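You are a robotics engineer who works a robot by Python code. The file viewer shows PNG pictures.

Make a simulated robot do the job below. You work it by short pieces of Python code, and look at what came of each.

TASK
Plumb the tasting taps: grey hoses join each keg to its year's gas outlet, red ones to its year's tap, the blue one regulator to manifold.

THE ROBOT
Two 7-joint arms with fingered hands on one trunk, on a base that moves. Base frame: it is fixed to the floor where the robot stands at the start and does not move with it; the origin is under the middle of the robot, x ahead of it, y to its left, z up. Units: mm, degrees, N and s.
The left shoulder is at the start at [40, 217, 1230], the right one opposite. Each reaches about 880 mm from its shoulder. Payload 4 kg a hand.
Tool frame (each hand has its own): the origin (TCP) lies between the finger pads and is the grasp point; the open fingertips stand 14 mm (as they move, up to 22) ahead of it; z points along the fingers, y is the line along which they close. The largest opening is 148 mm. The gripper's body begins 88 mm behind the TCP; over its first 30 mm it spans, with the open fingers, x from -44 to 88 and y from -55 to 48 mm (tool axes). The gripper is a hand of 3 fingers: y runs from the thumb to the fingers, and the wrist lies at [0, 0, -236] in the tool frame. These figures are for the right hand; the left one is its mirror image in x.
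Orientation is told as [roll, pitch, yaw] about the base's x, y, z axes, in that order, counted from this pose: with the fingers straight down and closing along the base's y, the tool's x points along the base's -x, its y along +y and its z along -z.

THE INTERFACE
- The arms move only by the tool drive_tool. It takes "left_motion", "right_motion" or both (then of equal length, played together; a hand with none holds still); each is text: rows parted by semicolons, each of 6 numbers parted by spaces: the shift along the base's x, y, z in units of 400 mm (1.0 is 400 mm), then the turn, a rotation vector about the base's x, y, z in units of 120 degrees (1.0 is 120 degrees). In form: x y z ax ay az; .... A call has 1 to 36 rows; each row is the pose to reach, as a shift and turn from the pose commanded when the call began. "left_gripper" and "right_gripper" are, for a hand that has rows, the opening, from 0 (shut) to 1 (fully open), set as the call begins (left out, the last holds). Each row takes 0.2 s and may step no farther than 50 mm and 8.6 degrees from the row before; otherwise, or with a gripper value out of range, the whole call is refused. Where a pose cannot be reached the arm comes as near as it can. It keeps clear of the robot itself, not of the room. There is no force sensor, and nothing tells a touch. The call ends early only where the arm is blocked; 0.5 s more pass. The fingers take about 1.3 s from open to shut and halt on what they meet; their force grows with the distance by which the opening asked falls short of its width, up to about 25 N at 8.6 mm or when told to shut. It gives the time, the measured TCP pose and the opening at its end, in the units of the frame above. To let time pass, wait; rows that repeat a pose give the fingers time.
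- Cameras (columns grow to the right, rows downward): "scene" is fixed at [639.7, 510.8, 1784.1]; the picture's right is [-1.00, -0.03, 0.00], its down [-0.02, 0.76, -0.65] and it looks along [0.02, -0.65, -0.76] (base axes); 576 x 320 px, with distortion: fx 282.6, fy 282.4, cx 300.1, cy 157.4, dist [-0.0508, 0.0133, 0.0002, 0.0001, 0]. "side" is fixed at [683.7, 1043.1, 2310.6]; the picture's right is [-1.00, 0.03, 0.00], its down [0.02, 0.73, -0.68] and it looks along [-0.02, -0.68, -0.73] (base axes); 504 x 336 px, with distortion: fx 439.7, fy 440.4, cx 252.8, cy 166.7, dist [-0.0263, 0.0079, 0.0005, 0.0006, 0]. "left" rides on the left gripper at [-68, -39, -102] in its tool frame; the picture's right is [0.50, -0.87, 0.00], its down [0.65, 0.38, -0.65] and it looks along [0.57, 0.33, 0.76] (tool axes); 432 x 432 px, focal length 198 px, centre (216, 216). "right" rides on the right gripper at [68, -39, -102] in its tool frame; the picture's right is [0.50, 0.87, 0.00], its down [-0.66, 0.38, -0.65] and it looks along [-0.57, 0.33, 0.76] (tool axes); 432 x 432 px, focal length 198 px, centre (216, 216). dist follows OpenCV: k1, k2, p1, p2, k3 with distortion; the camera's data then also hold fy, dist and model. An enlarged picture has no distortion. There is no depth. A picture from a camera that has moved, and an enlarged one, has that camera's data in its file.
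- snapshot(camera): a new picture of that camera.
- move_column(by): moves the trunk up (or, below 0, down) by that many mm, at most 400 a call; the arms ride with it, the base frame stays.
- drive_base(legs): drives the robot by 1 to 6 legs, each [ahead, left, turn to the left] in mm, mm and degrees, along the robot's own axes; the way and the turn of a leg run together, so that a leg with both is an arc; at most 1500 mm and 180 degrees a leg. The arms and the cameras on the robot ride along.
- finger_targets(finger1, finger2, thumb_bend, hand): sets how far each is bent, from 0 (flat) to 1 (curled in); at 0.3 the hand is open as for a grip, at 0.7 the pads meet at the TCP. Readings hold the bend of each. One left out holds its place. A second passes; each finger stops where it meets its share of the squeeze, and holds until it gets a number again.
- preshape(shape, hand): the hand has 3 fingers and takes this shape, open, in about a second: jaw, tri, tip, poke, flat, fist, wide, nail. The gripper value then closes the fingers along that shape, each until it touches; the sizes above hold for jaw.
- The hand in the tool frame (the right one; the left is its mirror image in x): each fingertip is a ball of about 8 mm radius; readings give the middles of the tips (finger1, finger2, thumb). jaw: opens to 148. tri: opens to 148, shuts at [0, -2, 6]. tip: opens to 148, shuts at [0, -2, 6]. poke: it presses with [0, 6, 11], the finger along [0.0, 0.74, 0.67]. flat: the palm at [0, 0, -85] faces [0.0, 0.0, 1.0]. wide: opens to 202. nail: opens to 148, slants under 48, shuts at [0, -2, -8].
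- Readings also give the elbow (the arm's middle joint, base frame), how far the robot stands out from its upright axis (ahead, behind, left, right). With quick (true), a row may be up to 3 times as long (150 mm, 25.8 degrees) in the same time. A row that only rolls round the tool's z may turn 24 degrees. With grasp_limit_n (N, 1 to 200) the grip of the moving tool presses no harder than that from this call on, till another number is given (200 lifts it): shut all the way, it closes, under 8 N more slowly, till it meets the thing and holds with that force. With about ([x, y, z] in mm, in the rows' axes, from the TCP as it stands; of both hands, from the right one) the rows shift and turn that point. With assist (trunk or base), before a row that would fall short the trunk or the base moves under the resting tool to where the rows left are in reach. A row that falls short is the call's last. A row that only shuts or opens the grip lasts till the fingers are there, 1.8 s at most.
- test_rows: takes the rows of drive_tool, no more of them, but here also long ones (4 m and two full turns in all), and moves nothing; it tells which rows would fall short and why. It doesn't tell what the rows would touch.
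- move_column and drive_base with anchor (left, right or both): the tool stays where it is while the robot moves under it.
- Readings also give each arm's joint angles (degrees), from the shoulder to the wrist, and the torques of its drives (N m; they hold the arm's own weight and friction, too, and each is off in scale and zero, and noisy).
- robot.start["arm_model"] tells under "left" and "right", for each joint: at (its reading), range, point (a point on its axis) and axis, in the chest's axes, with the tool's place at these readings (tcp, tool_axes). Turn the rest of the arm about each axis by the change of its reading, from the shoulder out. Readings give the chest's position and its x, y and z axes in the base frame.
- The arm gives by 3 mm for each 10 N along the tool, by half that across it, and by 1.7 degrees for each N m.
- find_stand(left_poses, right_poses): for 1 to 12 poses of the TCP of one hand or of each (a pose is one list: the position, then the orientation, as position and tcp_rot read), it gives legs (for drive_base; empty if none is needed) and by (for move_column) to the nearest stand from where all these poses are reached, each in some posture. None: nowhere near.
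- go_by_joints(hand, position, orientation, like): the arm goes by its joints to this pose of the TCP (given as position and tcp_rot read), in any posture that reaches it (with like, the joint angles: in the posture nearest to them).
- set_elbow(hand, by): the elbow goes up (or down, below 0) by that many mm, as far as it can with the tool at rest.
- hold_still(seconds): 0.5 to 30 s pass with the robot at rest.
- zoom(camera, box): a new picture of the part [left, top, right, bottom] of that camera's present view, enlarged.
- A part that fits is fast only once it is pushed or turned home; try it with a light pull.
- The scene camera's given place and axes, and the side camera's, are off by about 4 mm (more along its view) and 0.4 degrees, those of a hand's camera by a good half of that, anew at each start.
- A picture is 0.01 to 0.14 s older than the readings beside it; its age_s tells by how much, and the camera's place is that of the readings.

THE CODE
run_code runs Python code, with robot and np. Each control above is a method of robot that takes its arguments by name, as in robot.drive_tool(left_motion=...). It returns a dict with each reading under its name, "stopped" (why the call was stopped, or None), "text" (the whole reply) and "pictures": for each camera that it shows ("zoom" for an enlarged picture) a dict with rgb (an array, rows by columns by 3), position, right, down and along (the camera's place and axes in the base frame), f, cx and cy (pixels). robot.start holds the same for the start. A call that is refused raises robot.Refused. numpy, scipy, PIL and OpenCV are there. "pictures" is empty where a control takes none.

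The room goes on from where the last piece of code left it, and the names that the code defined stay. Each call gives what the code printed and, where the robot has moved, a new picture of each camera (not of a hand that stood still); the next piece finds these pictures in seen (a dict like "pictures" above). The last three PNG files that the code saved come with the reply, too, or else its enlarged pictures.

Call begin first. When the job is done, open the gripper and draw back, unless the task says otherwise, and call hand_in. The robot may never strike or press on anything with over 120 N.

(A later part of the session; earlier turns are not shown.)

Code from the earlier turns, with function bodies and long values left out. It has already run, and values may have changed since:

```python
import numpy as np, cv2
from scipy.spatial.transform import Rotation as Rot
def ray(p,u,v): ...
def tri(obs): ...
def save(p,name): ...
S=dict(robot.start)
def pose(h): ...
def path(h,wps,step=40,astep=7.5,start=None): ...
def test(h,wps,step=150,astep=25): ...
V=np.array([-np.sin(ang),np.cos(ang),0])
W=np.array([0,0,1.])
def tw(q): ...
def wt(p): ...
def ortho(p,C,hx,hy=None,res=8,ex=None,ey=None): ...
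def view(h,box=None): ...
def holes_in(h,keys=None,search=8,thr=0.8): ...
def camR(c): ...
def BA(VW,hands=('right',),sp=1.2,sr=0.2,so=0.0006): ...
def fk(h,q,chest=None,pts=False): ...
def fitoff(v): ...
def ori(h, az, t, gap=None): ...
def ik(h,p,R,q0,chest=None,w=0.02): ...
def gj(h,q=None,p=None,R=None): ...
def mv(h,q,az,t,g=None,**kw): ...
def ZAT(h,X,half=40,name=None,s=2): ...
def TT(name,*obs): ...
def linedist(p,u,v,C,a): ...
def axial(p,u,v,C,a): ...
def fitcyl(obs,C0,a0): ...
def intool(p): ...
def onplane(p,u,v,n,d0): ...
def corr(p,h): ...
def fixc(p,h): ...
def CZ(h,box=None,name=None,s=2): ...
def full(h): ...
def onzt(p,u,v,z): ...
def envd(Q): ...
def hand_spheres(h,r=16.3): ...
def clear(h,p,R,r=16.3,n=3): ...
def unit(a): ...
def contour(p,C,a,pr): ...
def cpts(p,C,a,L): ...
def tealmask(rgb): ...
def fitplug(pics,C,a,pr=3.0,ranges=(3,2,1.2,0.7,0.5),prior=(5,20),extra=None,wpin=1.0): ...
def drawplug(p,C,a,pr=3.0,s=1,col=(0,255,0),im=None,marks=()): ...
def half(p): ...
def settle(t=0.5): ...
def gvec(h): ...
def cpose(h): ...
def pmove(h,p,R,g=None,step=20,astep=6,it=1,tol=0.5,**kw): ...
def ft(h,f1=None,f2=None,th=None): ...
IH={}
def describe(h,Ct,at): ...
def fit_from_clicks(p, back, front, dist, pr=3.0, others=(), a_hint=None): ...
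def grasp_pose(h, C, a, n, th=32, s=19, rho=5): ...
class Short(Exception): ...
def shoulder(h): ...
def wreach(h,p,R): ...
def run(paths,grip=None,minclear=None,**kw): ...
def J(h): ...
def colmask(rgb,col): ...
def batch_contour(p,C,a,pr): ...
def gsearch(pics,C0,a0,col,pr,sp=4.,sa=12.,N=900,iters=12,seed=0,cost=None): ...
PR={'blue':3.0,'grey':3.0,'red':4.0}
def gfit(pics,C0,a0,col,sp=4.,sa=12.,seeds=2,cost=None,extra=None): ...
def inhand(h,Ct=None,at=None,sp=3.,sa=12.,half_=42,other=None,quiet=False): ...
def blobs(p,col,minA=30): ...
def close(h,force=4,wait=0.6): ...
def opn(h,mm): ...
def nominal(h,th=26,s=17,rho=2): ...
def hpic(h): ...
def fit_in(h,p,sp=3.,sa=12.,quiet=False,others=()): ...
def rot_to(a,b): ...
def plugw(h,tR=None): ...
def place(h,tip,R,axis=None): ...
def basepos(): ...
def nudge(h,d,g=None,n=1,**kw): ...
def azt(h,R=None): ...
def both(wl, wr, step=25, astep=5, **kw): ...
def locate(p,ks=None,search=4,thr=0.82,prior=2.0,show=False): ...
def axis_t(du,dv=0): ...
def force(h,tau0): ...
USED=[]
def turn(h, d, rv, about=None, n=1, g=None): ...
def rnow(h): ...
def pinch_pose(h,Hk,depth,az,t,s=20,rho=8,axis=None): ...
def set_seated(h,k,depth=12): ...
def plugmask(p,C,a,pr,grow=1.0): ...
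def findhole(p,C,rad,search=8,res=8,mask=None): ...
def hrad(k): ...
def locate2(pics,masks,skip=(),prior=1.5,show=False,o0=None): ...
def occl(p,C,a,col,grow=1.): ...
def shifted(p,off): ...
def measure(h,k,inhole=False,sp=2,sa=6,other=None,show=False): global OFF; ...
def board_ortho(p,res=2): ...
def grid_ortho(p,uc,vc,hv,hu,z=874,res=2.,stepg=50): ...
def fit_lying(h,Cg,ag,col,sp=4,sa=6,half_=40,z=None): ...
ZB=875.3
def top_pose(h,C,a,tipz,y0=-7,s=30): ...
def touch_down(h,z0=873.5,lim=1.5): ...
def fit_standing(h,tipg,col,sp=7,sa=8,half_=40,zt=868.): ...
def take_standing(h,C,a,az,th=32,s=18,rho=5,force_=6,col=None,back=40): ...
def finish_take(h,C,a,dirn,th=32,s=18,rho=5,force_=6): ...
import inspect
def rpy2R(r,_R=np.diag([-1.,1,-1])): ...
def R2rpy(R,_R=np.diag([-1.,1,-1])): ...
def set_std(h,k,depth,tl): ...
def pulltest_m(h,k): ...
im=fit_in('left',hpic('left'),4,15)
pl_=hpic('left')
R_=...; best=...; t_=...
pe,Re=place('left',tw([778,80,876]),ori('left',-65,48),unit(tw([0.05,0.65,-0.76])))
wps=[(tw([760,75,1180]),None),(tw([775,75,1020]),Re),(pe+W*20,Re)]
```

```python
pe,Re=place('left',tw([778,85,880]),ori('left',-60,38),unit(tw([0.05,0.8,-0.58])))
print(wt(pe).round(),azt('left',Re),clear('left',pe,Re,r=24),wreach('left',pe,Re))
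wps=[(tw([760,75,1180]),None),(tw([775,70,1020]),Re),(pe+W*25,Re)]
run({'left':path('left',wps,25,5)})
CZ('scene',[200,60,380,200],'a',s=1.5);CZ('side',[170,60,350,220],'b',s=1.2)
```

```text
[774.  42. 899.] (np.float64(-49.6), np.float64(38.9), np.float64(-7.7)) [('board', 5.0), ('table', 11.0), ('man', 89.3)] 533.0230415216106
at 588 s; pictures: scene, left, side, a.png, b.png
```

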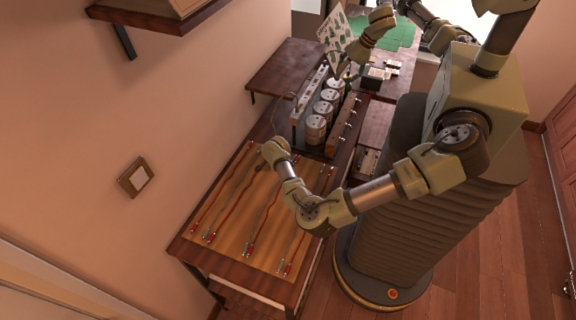

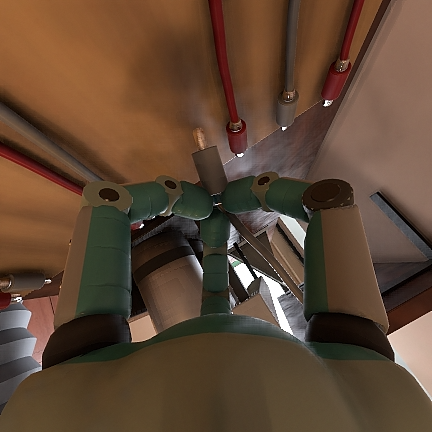

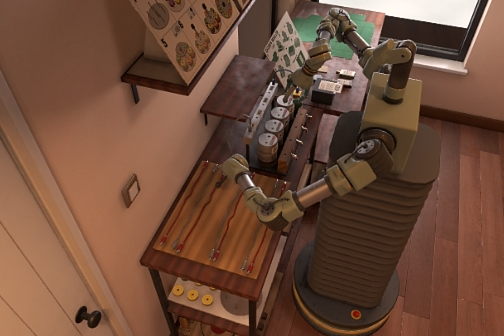

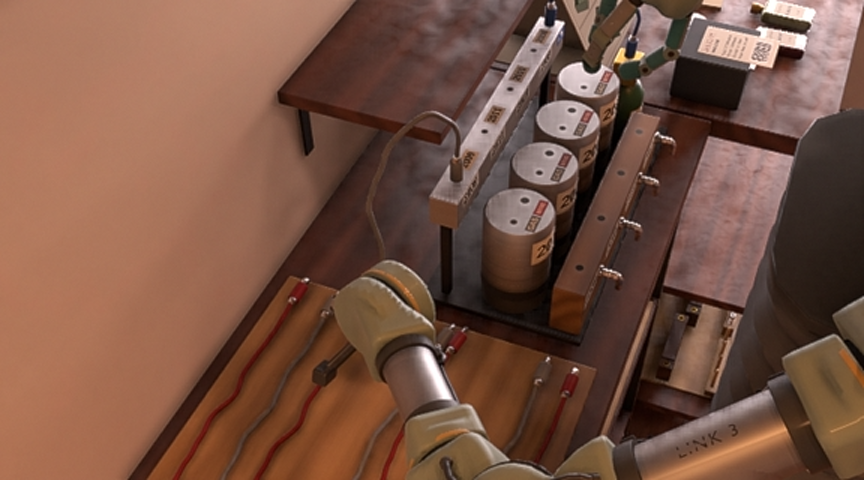

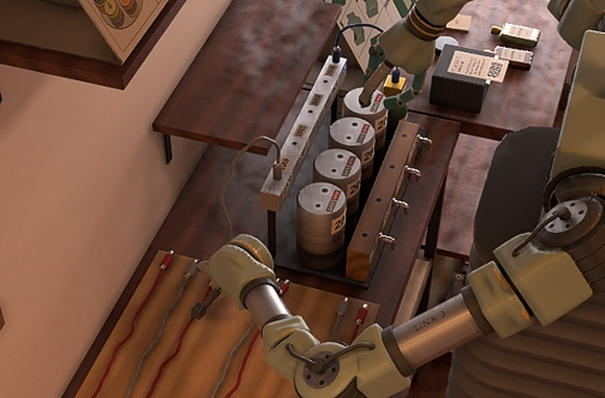

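```python
nudge('left',tw([-12,0,-17]),n=2)
opn('left',42);settle(0.6)
im0=full('left')['rgb']
t_,R_=pose('left')
run({'left':path('left',[(t_-R_[:,2]*25+tw([-10,15,5]),None),(t_+tw([-50,80,110]),None)],15,5)})
settle(0.5)
CZ('scene',[200,60,380,200],'a',s=1.5);save(np.hstack([im0,full('left')['rgb']]),'b')
```

```text
at 594 s; pictures: scene, left, side, a.png, b.png
```

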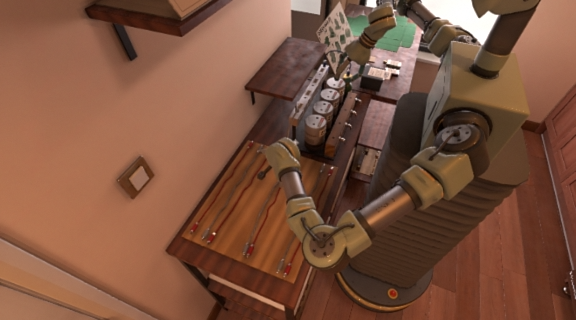

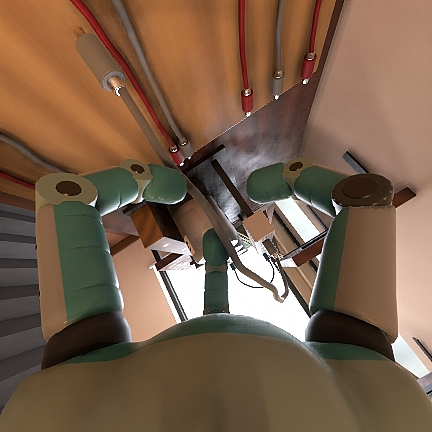

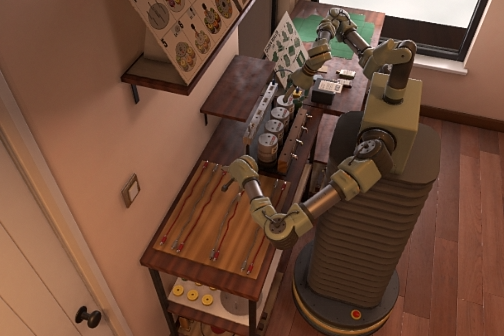

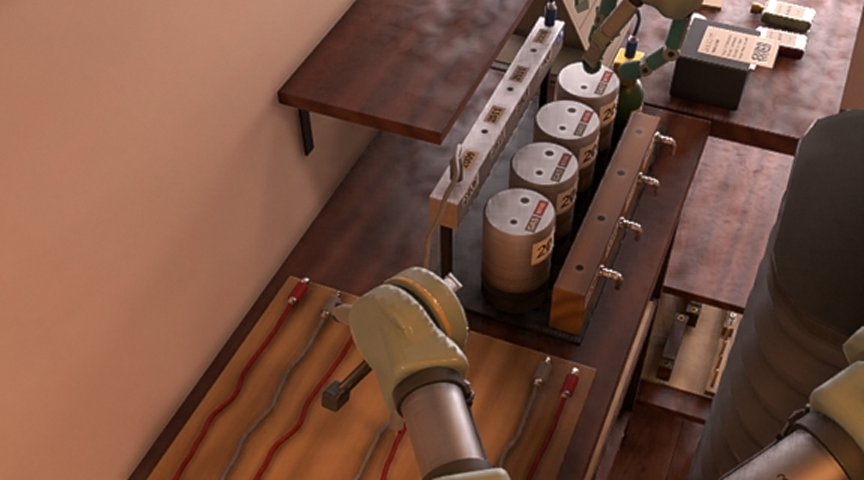

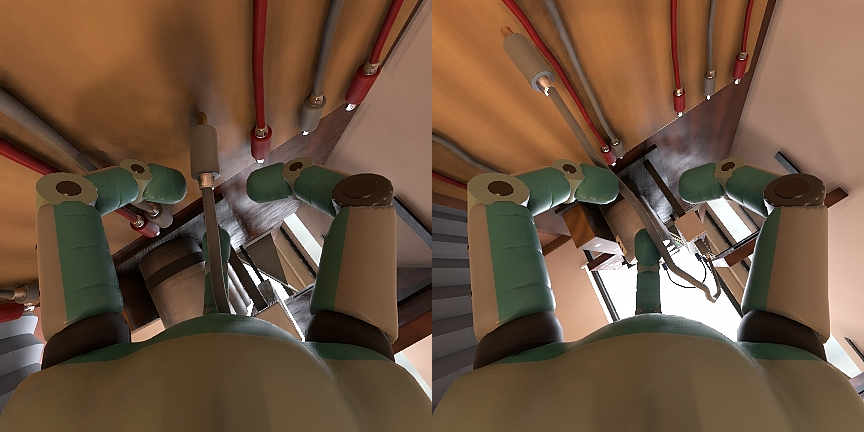

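```python
Ru=ori('left',-60,0)
print(clear('left',tw([770,70,935]),Ru,r=45),wreach('left',tw([770,70,935]),Ru))
run({'left':path('left',[(tw([770,75,940]),Ru)],15,5)})
opn('left',85);settle(0.6)
im0=full('left')['rgb']
CZ('scene',[200,60,380,200],'a',s=1.5);save(im0,'b')
```

```text
[('board', 54.5), ('table', 60.5), ('man', 75.1)] 577.2681345524186
at 601 s; pictures: scene, left, side, a.png, b.png
```

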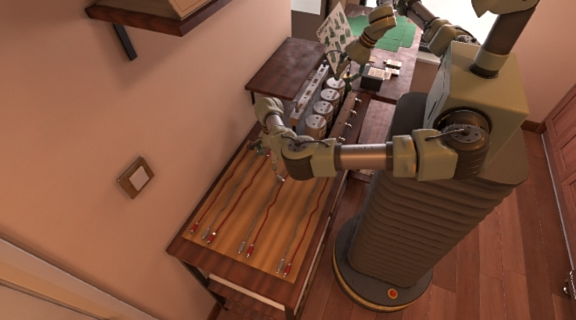

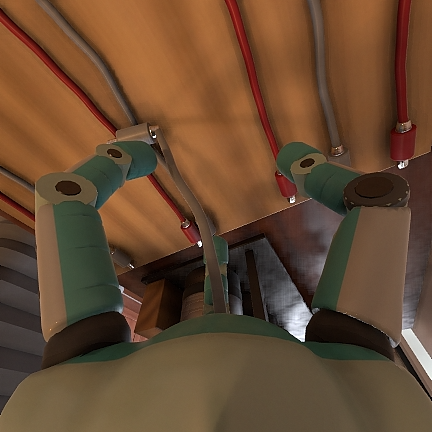

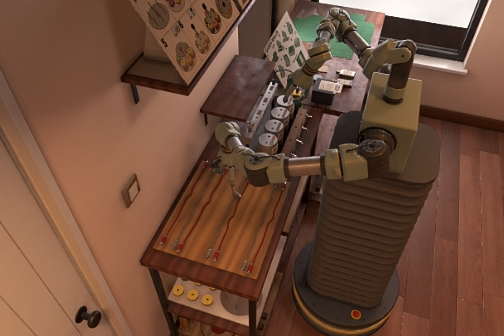

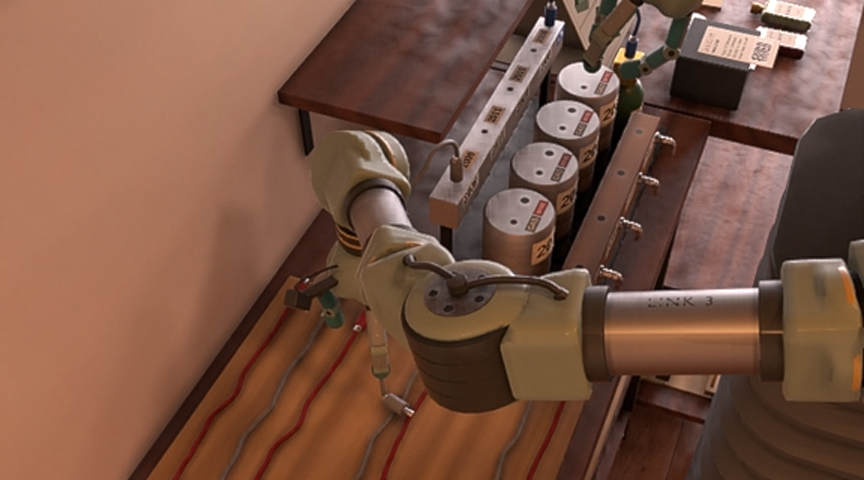

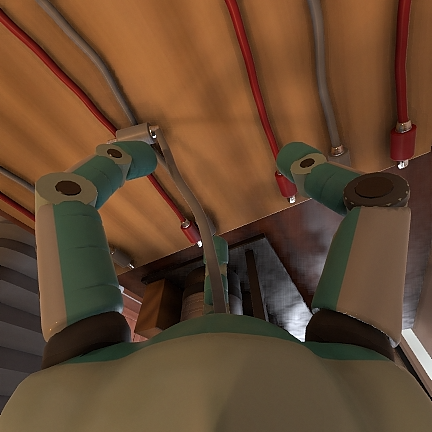

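```python
t_,R_=pose('left')
run({'left':path('left',[(t_+tw([0,5,40]),None),(t_+tw([0,50,130]),None)],15,5)})
im0=full('left')['rgb']
run({'left':path('left',[(tw([700,200,1120]),ori('left',-60,10))],25,5)})
CZ('scene',[200,60,380,200],'a',s=1.5);save(np.hstack([im0,full('left')['rgb']]),'b')
```

```text
at 606 s; pictures: scene, left, side, a.png, b.png
```

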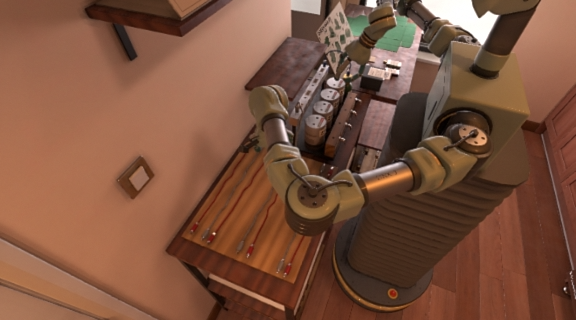

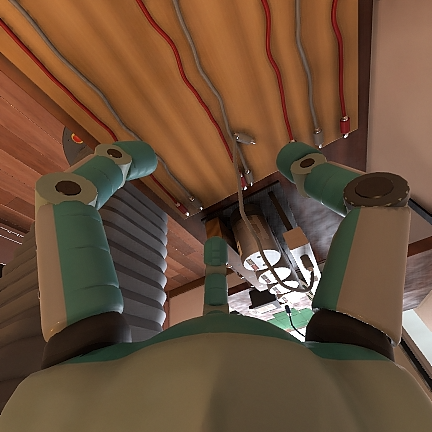

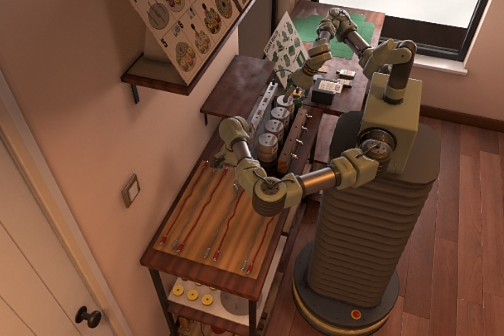

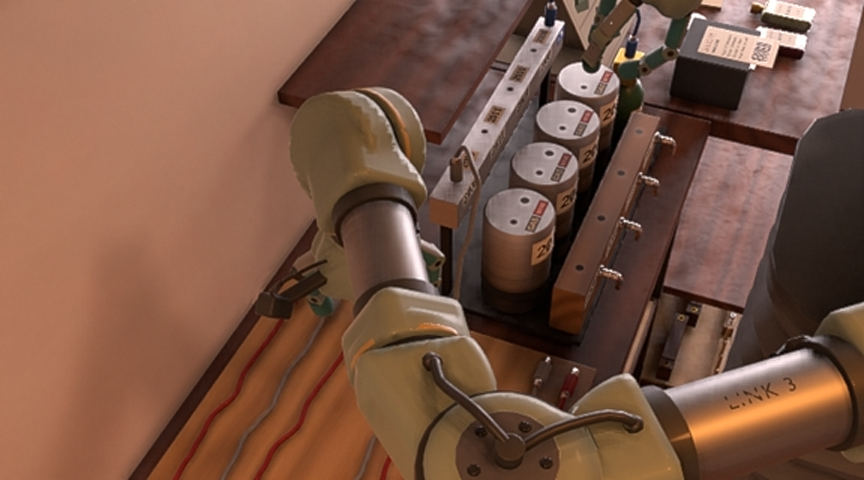

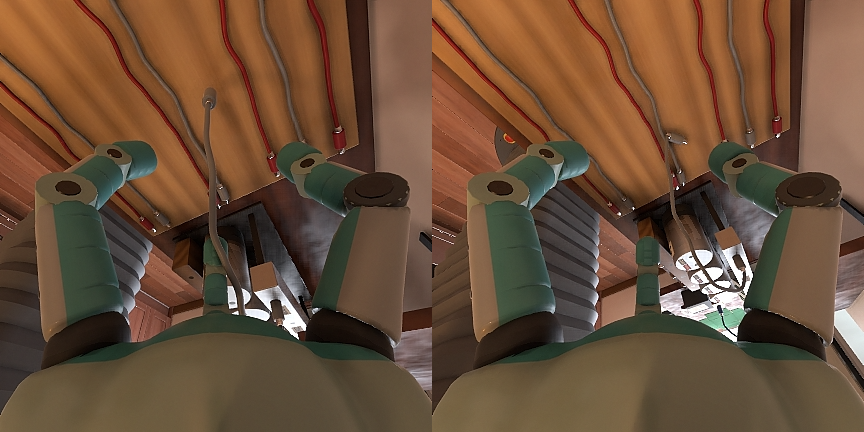

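```python
def hover_pick(h,u,v,col,ag=None,z=945):
    ag=V if ag is None else ag;Cg=tw([u,v,ZB]);p_,R_=top_pose(h,Cg,ag,z,y0=-8)
    t_,_=pose(h);mid=p_.copy();mid[2]=max(z+60,min(t_[2],z+150))
    run({h:path(h,[(mid,R_),(p_,R_)],35,7)},grip={h:34/148});settle(0.5)
    C,a,im=fit_lying(h,Cg,ag,col,sp=7,sa=12);return C,a,im
C_,a_,im=hover_pick('left',582,443,'grey');save(im,'a')
```

```text
lying [583.9 447.  876. ] [0.005 1.    0.005] (52.7, [78])
at 610 s; pictures: scene, left, side, a.png
```

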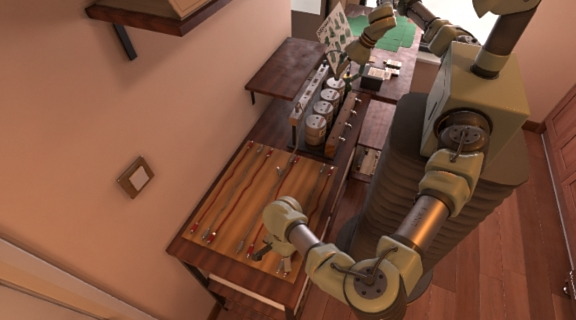

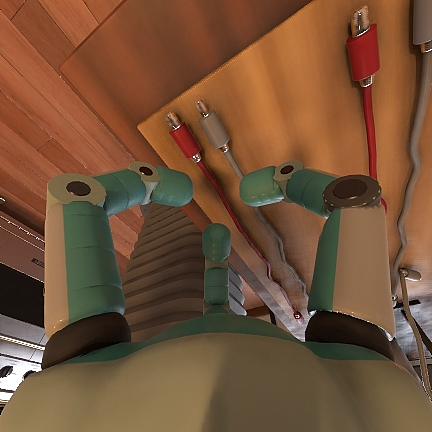

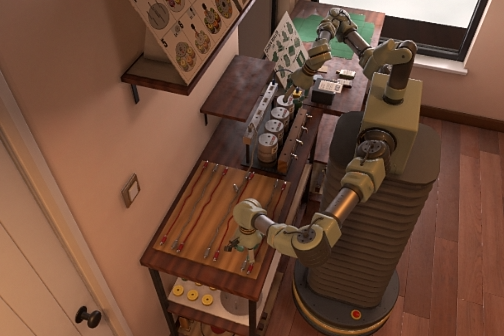

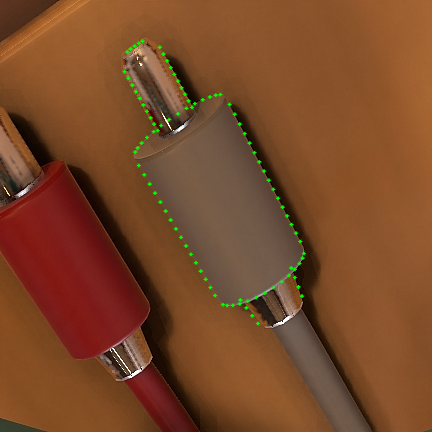

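```python
Cr,ar,imr=fit_lying('left',tw([557,447,ZB]),V,'red',sp=6,sa=10)
tips=np.array(S['left_fingertips']);print(tips)
for y0_ in (-9.5,-7,-5):
  for s_ in (30,):
    p_,R_=top_pose('left',C_,a_,868,y0=y0_,s=s_);X=tips@R_.T+p_
    print(y0_,wt(X.T if False else X[0]).round(1),wt(X[1]).round(1),wt(X[2]).round(1))
save(imr,'a')
```

```text
lying [557.7 451.2 875. ] [0.023 1.    0.005] (53.8, [66])
[[-22.4  12.1  -8.2]
 [ 21.4  12.   -7.7]
 [  0.6 -24.9  -8. ]]
-9.5 [562.3 439.5 876.2] [562.2 395.7 875.7] [599.2 416.3 876. ]
-7 [564.8 439.5 876.2] [564.7 395.7 875.7] [601.7 416.3 876. ]
-5 [566.8 439.5 876.2] [566.7 395.7 875.7] [603.7 416.3 876. ]
at 610 s; pictures: a.png
```

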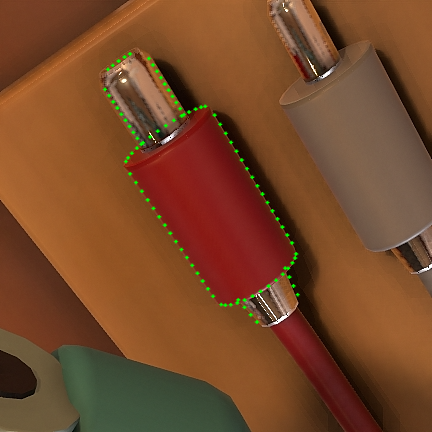

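```python
def top_pose2(h,C,a,tipz,rot,off,s=30):
    # rot: turn about the vertical from the plain grasp; off: TCP offset to the left of the plug axis (seen along it)
    _,R=top_pose(h,C,a,tipz);R=Rot.from_rotvec(np.radians(rot)*W).as_matrix()@R
    a2=unit([a[0],a[1],0]);p=C-s*a+off*np.cross(W,a2);p[2]=tipz;return p,R
opn('left',30);tips=np.array(S['left_fingertips']);print(tips,J('left'))
for rot_ in (-60,60):
    p_,R_=top_pose2('left',C_,a_,868,rot_,-7.5,s=31);X=tips@R_.T+p_
    print(rot_,azt('left',R_),[wt(x).round(1) for x in X],test('left',[(p_+W*60,R_),(p_,R_)])[:100])
```

```text
[[-18.7  10.3  -8.8]
 [ 17.7   9.7  -8.3]
 [  0.1 -22.8  -8.8]] [73, 75, -96, 108, -126, 83, 12]
-60 (np.float64(-120.3), np.float64(0.0), np.float64(0.0)) [array([602.4, 434.2, 876.8]), array([571.1, 415.6, 876.3]), array([602.5, 396.1, 876.8])] every row is in reach
left fingertips at the last pose, as now bent (base frame): [[715.0, 199.0, 87
60 (np.float64(-0.3), np.float64(0.0), np.float64(0.0)) [array([570. , 416.5, 876.8]), array([601.7, 398.6, 876.3]), array([602.9, 435.6, 876.8])] every row is in reach
left fingertips at the last pose, as now bent (base frame): [[680.0, 194.0, 87
at 611 s; pictures: scene, left, side
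```

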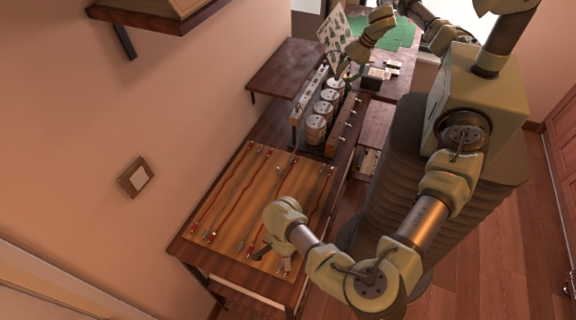

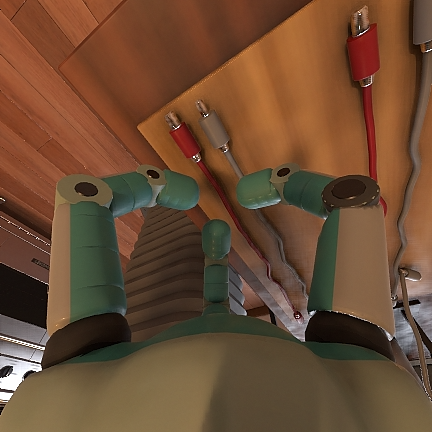

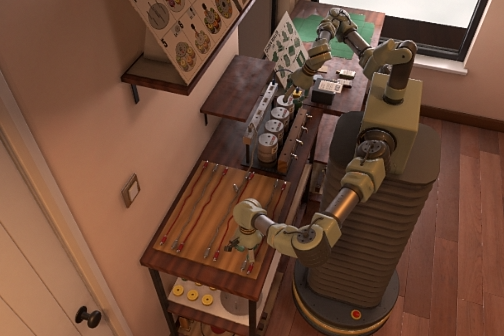

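```python
h='left'
p_,R_=top_pose2(h,C_,a_,875,-60,-7.0,s=31.5)
run({h:path(h,[(p_+W*30,R_)],25,7)})
C_,a_,im1=fit_lying(h,C_,a_,'grey',sp=2,sa=4)
p_,R_=top_pose2(h,C_,a_,875,-60,-7.0,s=31.5)
print(pmove(h,p_,R_,step=12))
touch_down(h)
im2=hpic(h)['rgb']
close(h,7,0.5)
im3=hpic(h)['rgb'];save(np.hstack([im1,im2,im3]),'a')
```

```text
lying [581.9 447.1 875.9] [-0.     1.    -0.005] (27.9, [22])
(np.float64(1.5442256676883646), np.float64(0.3608749764424356), None)
touch [587.6 415.5 867.6] [-1.3 -0.2  3.6]
gap 1.5 [[-4.1, 5.0, -7.1], [15.0, 9.2, -11.3], [0.1, -5.3, -7.0]]
at 620 s; pictures: scene, left, side, a.png
```

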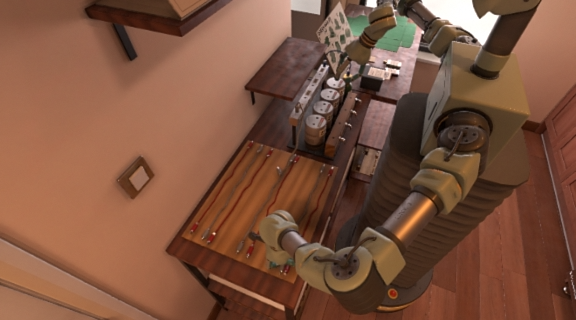

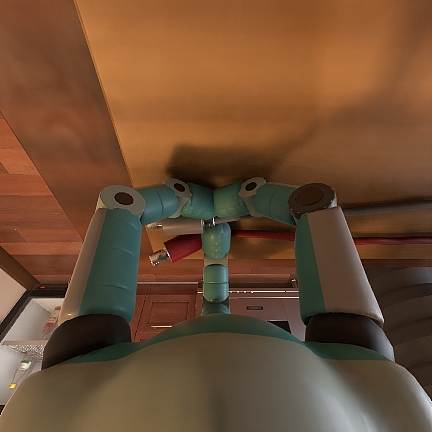

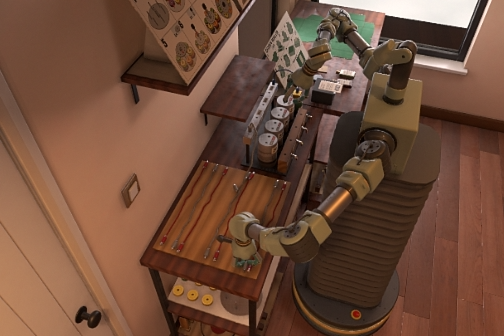

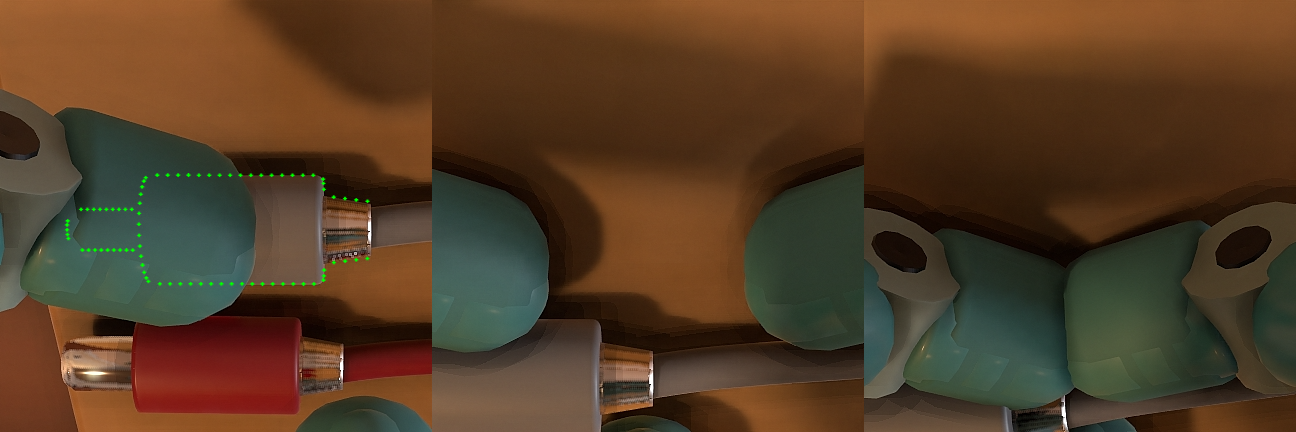

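```python
nudge(h,[0,0,32],n=4);settle(0.5)
print(S['left_fingertips'])
save(np.hstack([CZ(h,[130,130,300,300],None,s=1)['rgb'],full(h)['rgb']]),'a')
ZAT('scene',pose(h)[0],30,'b',s=1)
```

```text
[[-4.1, 5.0, -7.1], [14.6, 8.6, -10.1], [0.2, -5.3, -6.4]]
at 623 s; pictures: scene, left, side, a.png, b.png
```

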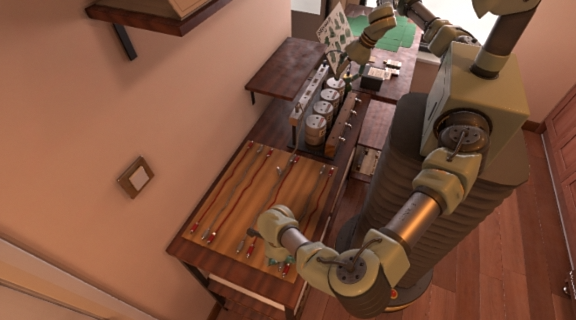

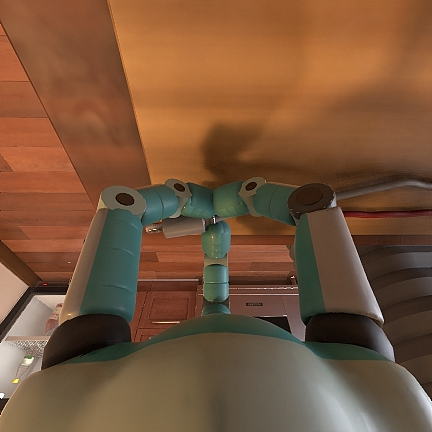

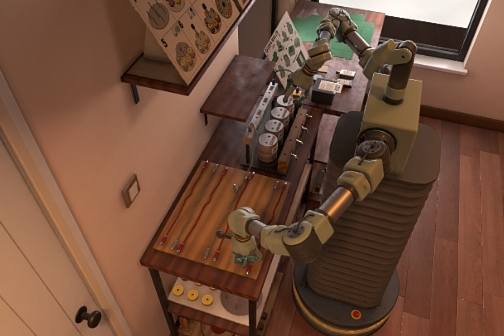

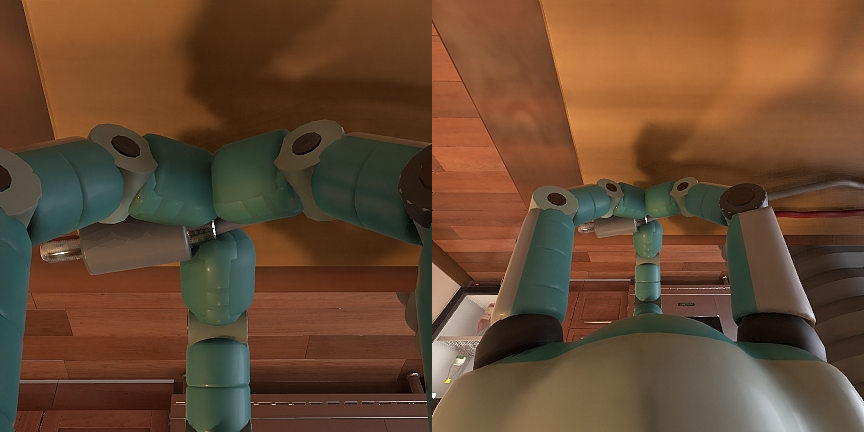

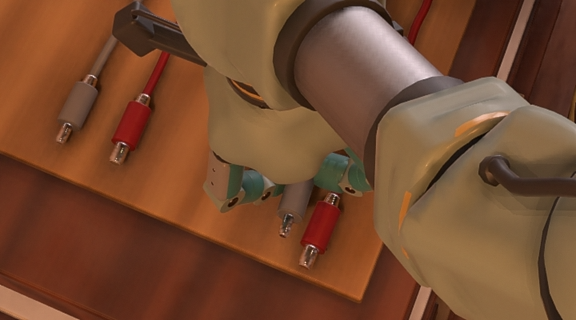

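```python
Rl=ori('left',-122,5)
run({h:path(h,[(tw([592,340,1040]),Rl),(tw([605,260,1150]),Rl),(tw([615,230,1215]),Rl),(tw([620,265,1245]),Rl)],18,5)})
settle(1.0);print(S['left_fingertips'])
CZ('scene',[190,60,390,260],'a',s=1.3);CZ('side',[170,60,370,260],'b',s=1.3)
```

```text
[[-4.2, 4.0, -5.4], [14.6, 8.6, -10.1], [0.2, -5.3, -6.4]]
at 629 s; pictures: scene, left, side, a.png, b.png
```

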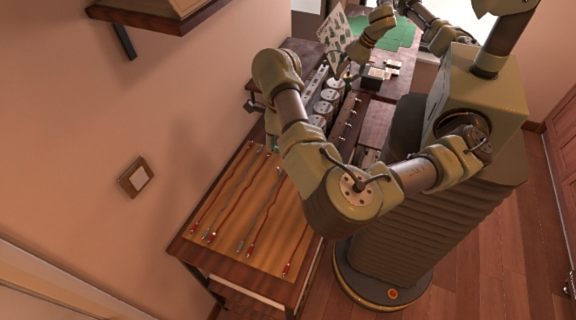

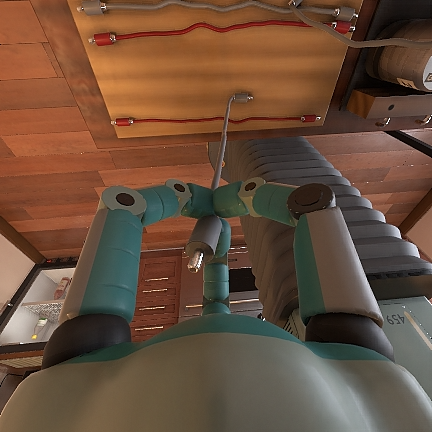

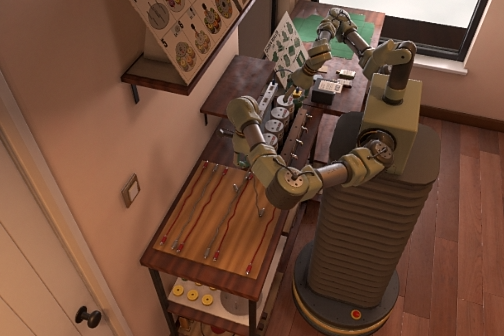

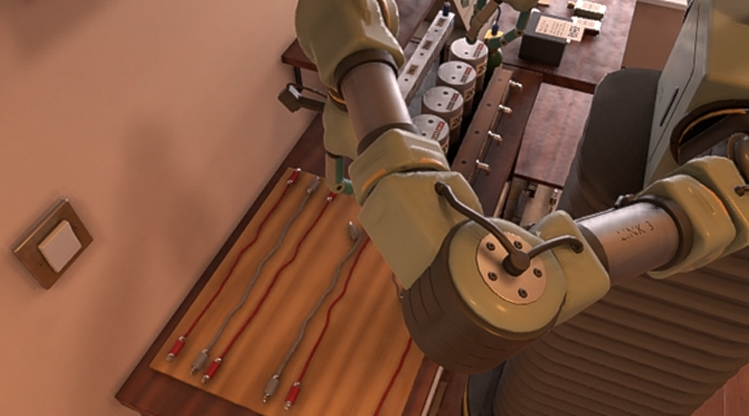

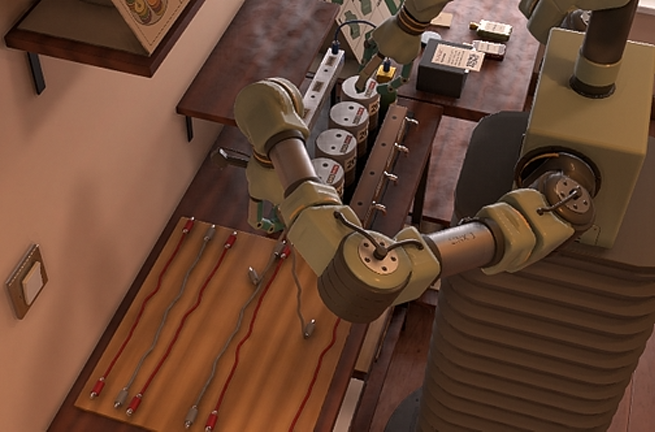

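```python
run({h:path(h,[(tw([618,235,1300]),Rl)],12,5)})
Rr=ori('right',95,32)
pr=tw([610,130,985]);print(clear('right',pr,Rr,r=28),wreach('right',pr,Rr))
wps=[(tw([590,-50,1150]),ori('right',55,28)),(tw([600,90,1080]),Rr),(pr,Rr)]
print([clear('right',*w,r=28,n=1) for w in wps]);print(test('right',wps))
```

```text
[('board', 90.6), ('man', 91.8), ('table', 96.6)] 481.60813878904474
[[('keg0', 122.5)], [('keg0', 113.4)], [('board', 90.6)]]
every row is in reach
right fingertips at the last pose, as now bent (base frame): [[613.0, -108.0, 964.0], [601.0, -71.0, 984.0], [642.0, -81.0, 985.0]]
at 631 s; pictures: scene, left, side
```

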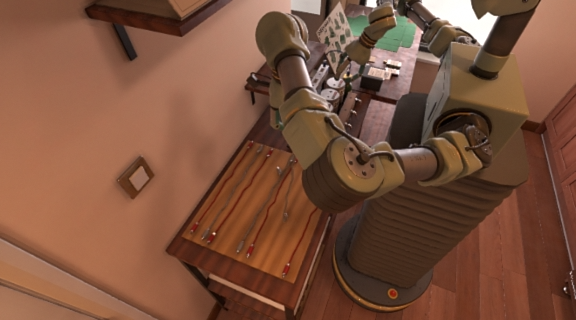

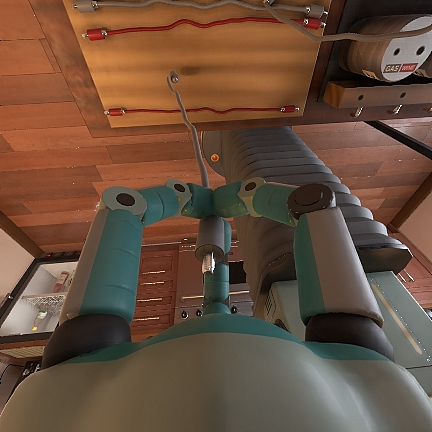

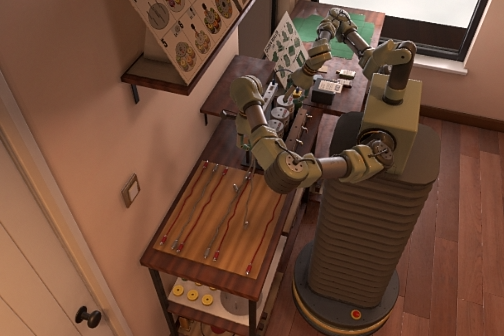

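```python
run({'right':path('right',wps,30,7)},grip={'right':44/148})
settle(1.0)
def see_plug(X):
    ps=[ZAT('scene',X,25,None,s=1),ZAT('side',X,25,None,s=1),ZAT('right',X,70,None,s=1)]
    save(np.hstack([cv2.resize(p['rgb'],(p['rgb'].shape[1]*400//p['rgb'].shape[0],400)) for p in ps]),'a');return ps
ps=see_plug(tw([618,240,900]))
```

```text
at 640 s; pictures: scene, right, side, a.png
```

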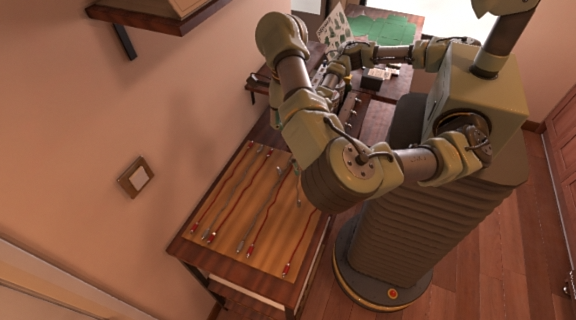

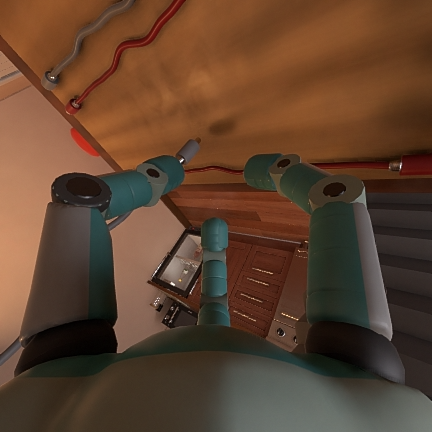

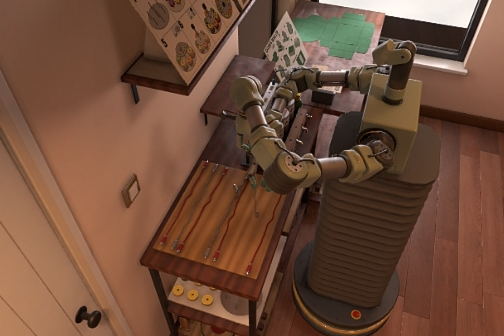

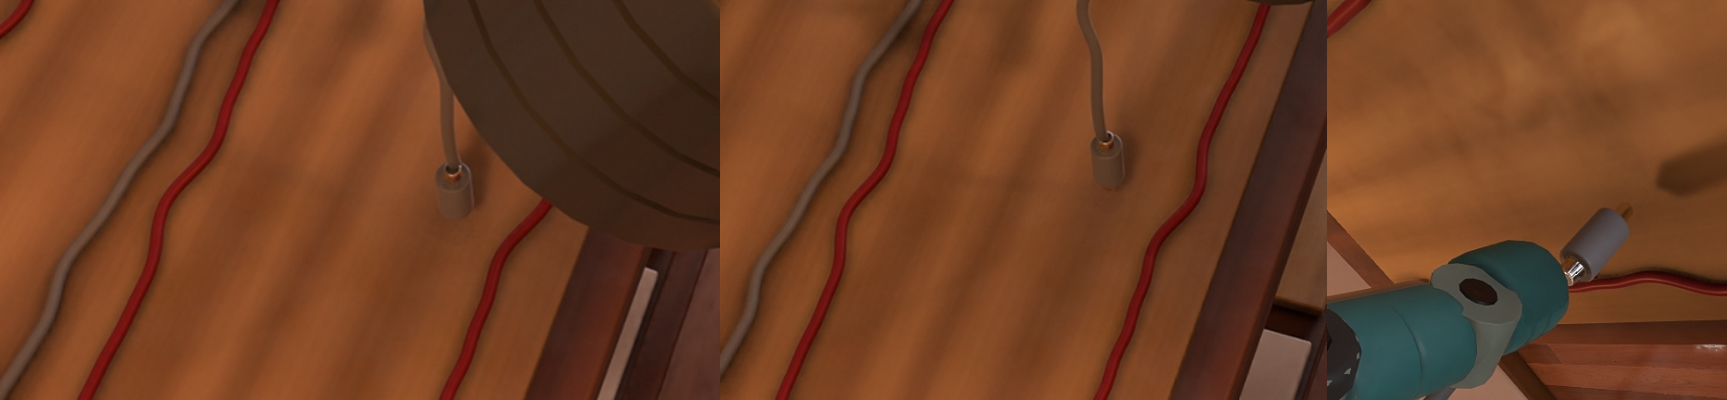

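```python
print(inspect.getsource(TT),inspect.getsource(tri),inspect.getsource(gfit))
def sc(p,u,v,H_=400):
    k=p['rgb'].shape[0]/H_;return (p,u*k,v*k)
X=TT('plug',sc(ps[0],455,195),sc(ps[1],387,162),sc(ps[2],270,238))
```

```text
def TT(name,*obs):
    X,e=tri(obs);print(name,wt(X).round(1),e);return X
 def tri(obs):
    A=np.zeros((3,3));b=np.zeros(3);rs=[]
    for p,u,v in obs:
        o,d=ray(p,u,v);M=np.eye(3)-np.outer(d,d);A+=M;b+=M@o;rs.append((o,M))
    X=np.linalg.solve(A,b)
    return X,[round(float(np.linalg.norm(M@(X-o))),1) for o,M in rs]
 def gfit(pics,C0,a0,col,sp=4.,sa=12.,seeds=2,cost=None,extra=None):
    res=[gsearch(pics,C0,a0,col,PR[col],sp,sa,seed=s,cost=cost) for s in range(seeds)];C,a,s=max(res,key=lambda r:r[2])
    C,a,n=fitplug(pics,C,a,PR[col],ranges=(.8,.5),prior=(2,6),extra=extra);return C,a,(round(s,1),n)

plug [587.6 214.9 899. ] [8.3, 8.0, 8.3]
at 640 s; pictures: none, as the robot has not moved
```

```python
nudge('left',[0,0,-14],n=3);settle(1.5)
ps=see_plug(tw([605,225,895]))
```

```text
at 646 s; pictures: scene, left, side, a.png
```

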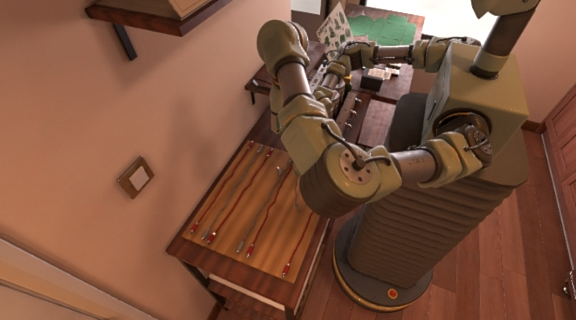

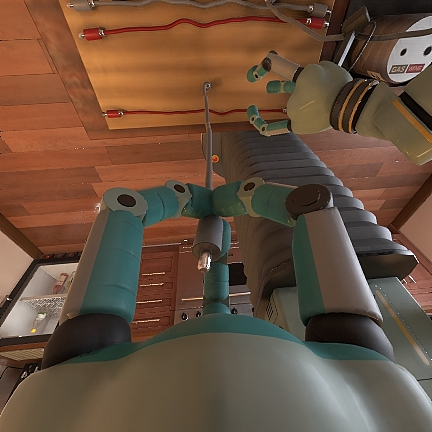

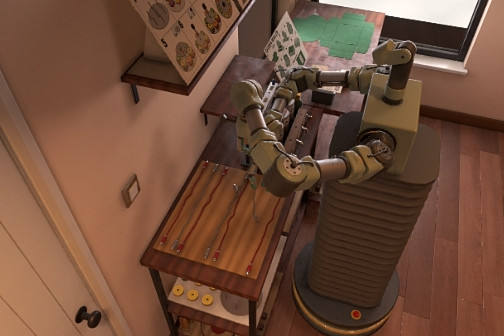

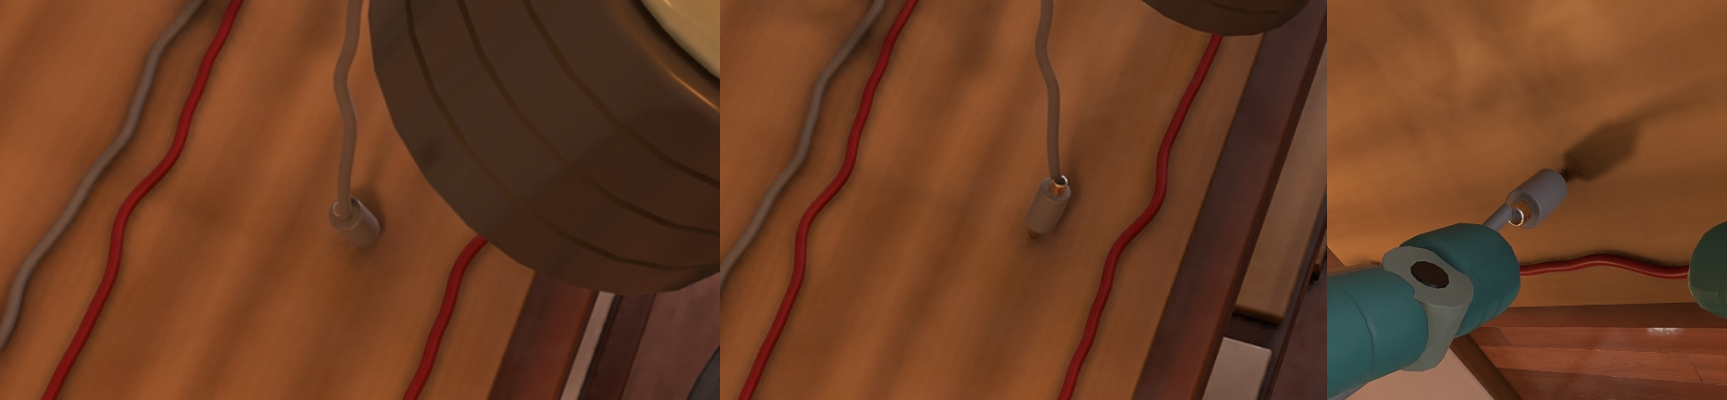

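```python
settle(6)
ps=see_plug(tw([605,240,895]))
p2=ZAT('right',tw([605,240,895]),70,None,s=1);save(p2,'b')
```

```text
at 655 s; pictures: scene, side, a.png, b.png
```

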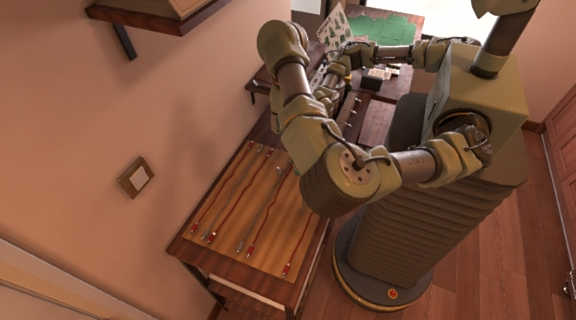

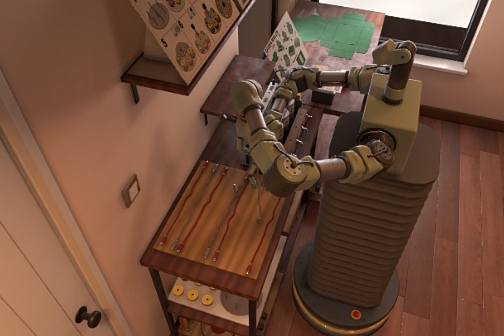

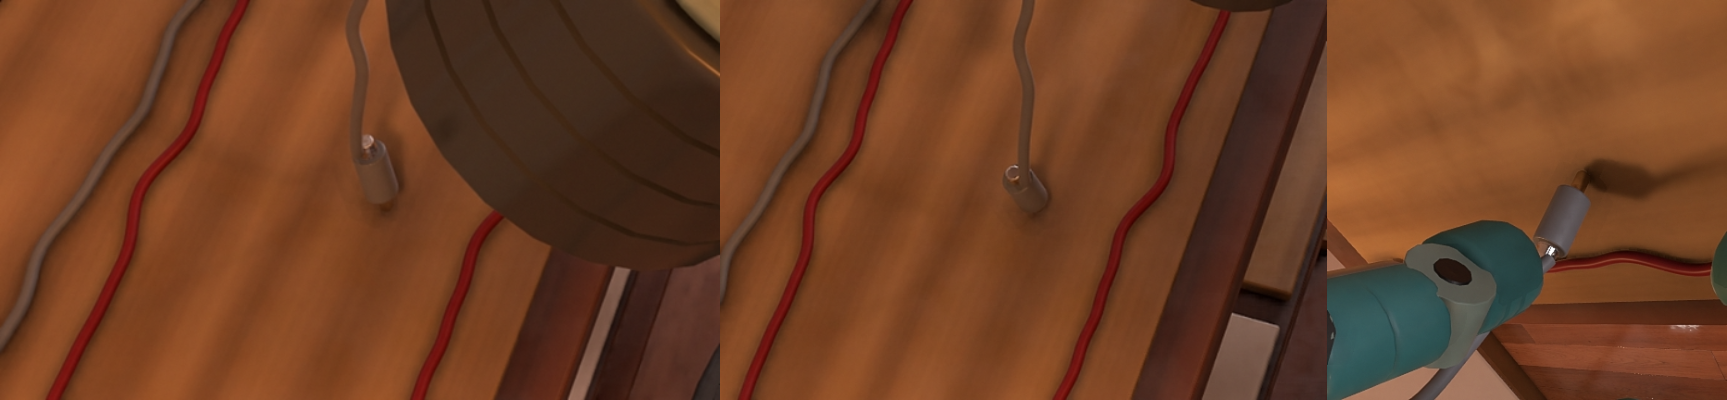

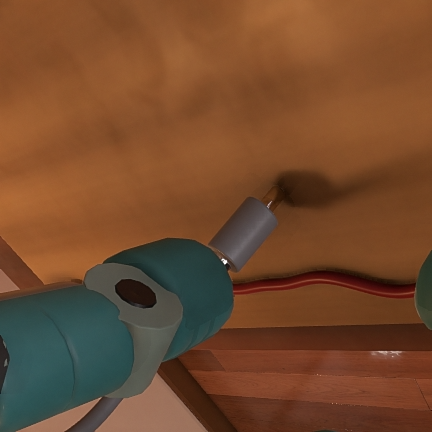

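```python
nudge('left',[0,0,3]);settle(2)
tipg=onzt(ps[2],1585-1327,170,868) if False else None
k_=ps[2]['rgb'].shape[0]/400
o_,d_=ray(ps[2],(1586-1327)*k_,170*k_);tipg=o_+d_*(868-o_[2])/d_[2];print(wt(tipg))
ims=[];res=[]
for i in range(3):
    C_,a_,im=fit_standing('right',tipg,'grey',sp=5,sa=15);ims.append(im);res.append((C_,a_))
save(np.hstack(ims),'a')
```

```text
[599.88358421 226.60515841 868.        ]
standing tip [610.3 225.4 867.9] [ 0.04 -0.03 -1.  ] (44.8, [61])
standing tip [590.6 247.6 869.6] [-0.04  0.06 -1.  ] (22.1, [34])
standing tip [609.5 227.2 868.3] [ 0.02  0.   -1.  ] (44.0, [56])
at 664 s; pictures: scene, side, a.png
```

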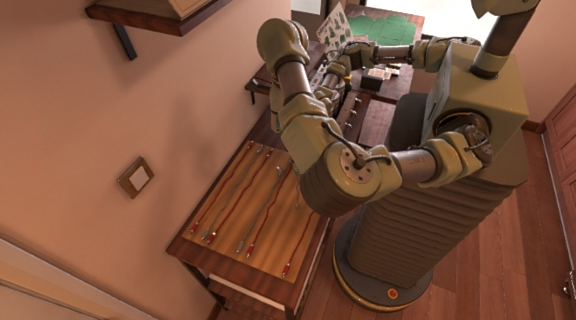

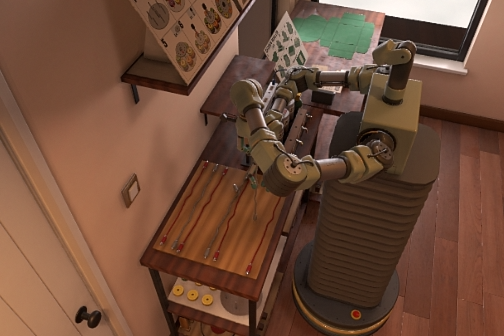

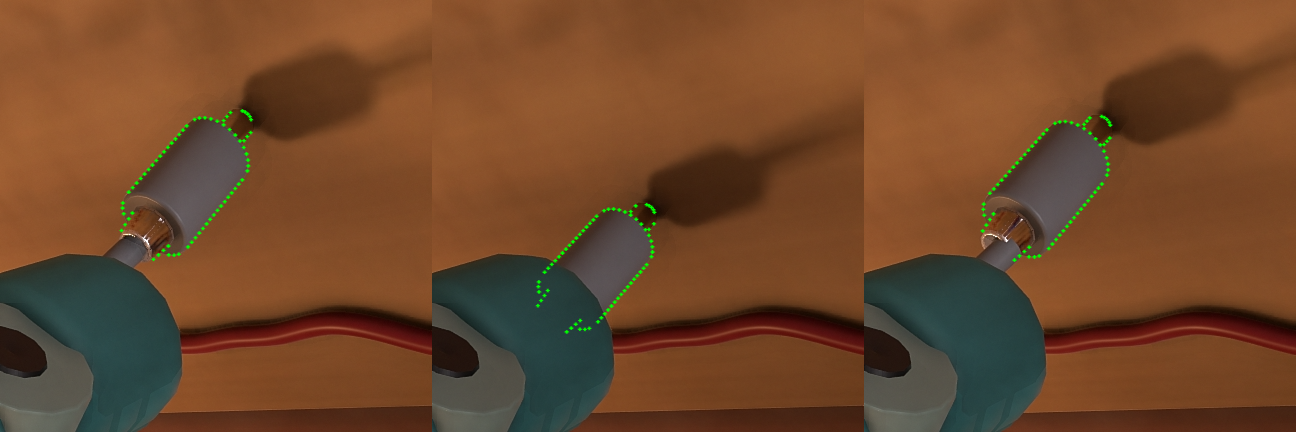

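```python
nudge('left',[0,0,-2]);settle(2)
res=[]
for i in range(3):
    C_,a_,im=fit_standing('right',tw([600,234,868]),'grey',sp=7,sa=12);res.append(C_+12*a_)
tipm=np.mean(res,0);tipm[2]=868
def approach_std(h,tip,az,th=32,s=20,rho=4,g=60,a=None,back=45):
    a=-W if a is None else a;C=tip-12*a
    dirn=tw([np.cos(np.radians(az)),np.sin(np.radians(az)),0]);pg,Rg,ng=grasp_pose(h,C,a,dirn,th=th,s=s,rho=rho);cpose(h)
    run({h:path(h,[(pg-(back+15)*ng+W*45,Rg),(pg-back*ng+W*15,Rg),(pg+W*6,Rg)],18,6)},grip={h:g/148})
    t,R=cpose(h);IH[h]=(R.T@(C-t),R.T@a);return pg,Rg,dirn
pg,Rg,dirn=approach_std('right',tipm,95)
print(clear('right',pg,Rg,r=24))
settle(0.5);im=fit_in('right',hpic('right'),5,12);save(im,'a');print([wt(x).round(2) for x in plugw('right')])
```

```text
standing tip [604.2 234.6 866.9] [ 0.08  0.22 -0.97] (41.4, [57])
standing tip [604.4 234.1 867.6] [ 0.08  0.22 -0.97] (41.4, [54])
standing tip [604.2 234.6 867. ] [ 0.08  0.22 -0.97] (42.2, [55])
[('board', 8.2), ('table', 14.2), ('keg0', 144.3)]
(43.0, [52]) right theta 19.0 side 5.9 s [ 7.  28.7 23. ] d [29.6 37.6 44. ] rho -6.8 lat -2.6 tip [14.4  7.8 33.9]
[array([606.39, 232.13, 869.47]), array([ 0.08,  0.23, -0.97])]
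at 672 s; pictures: scene, right, side, a.png
```

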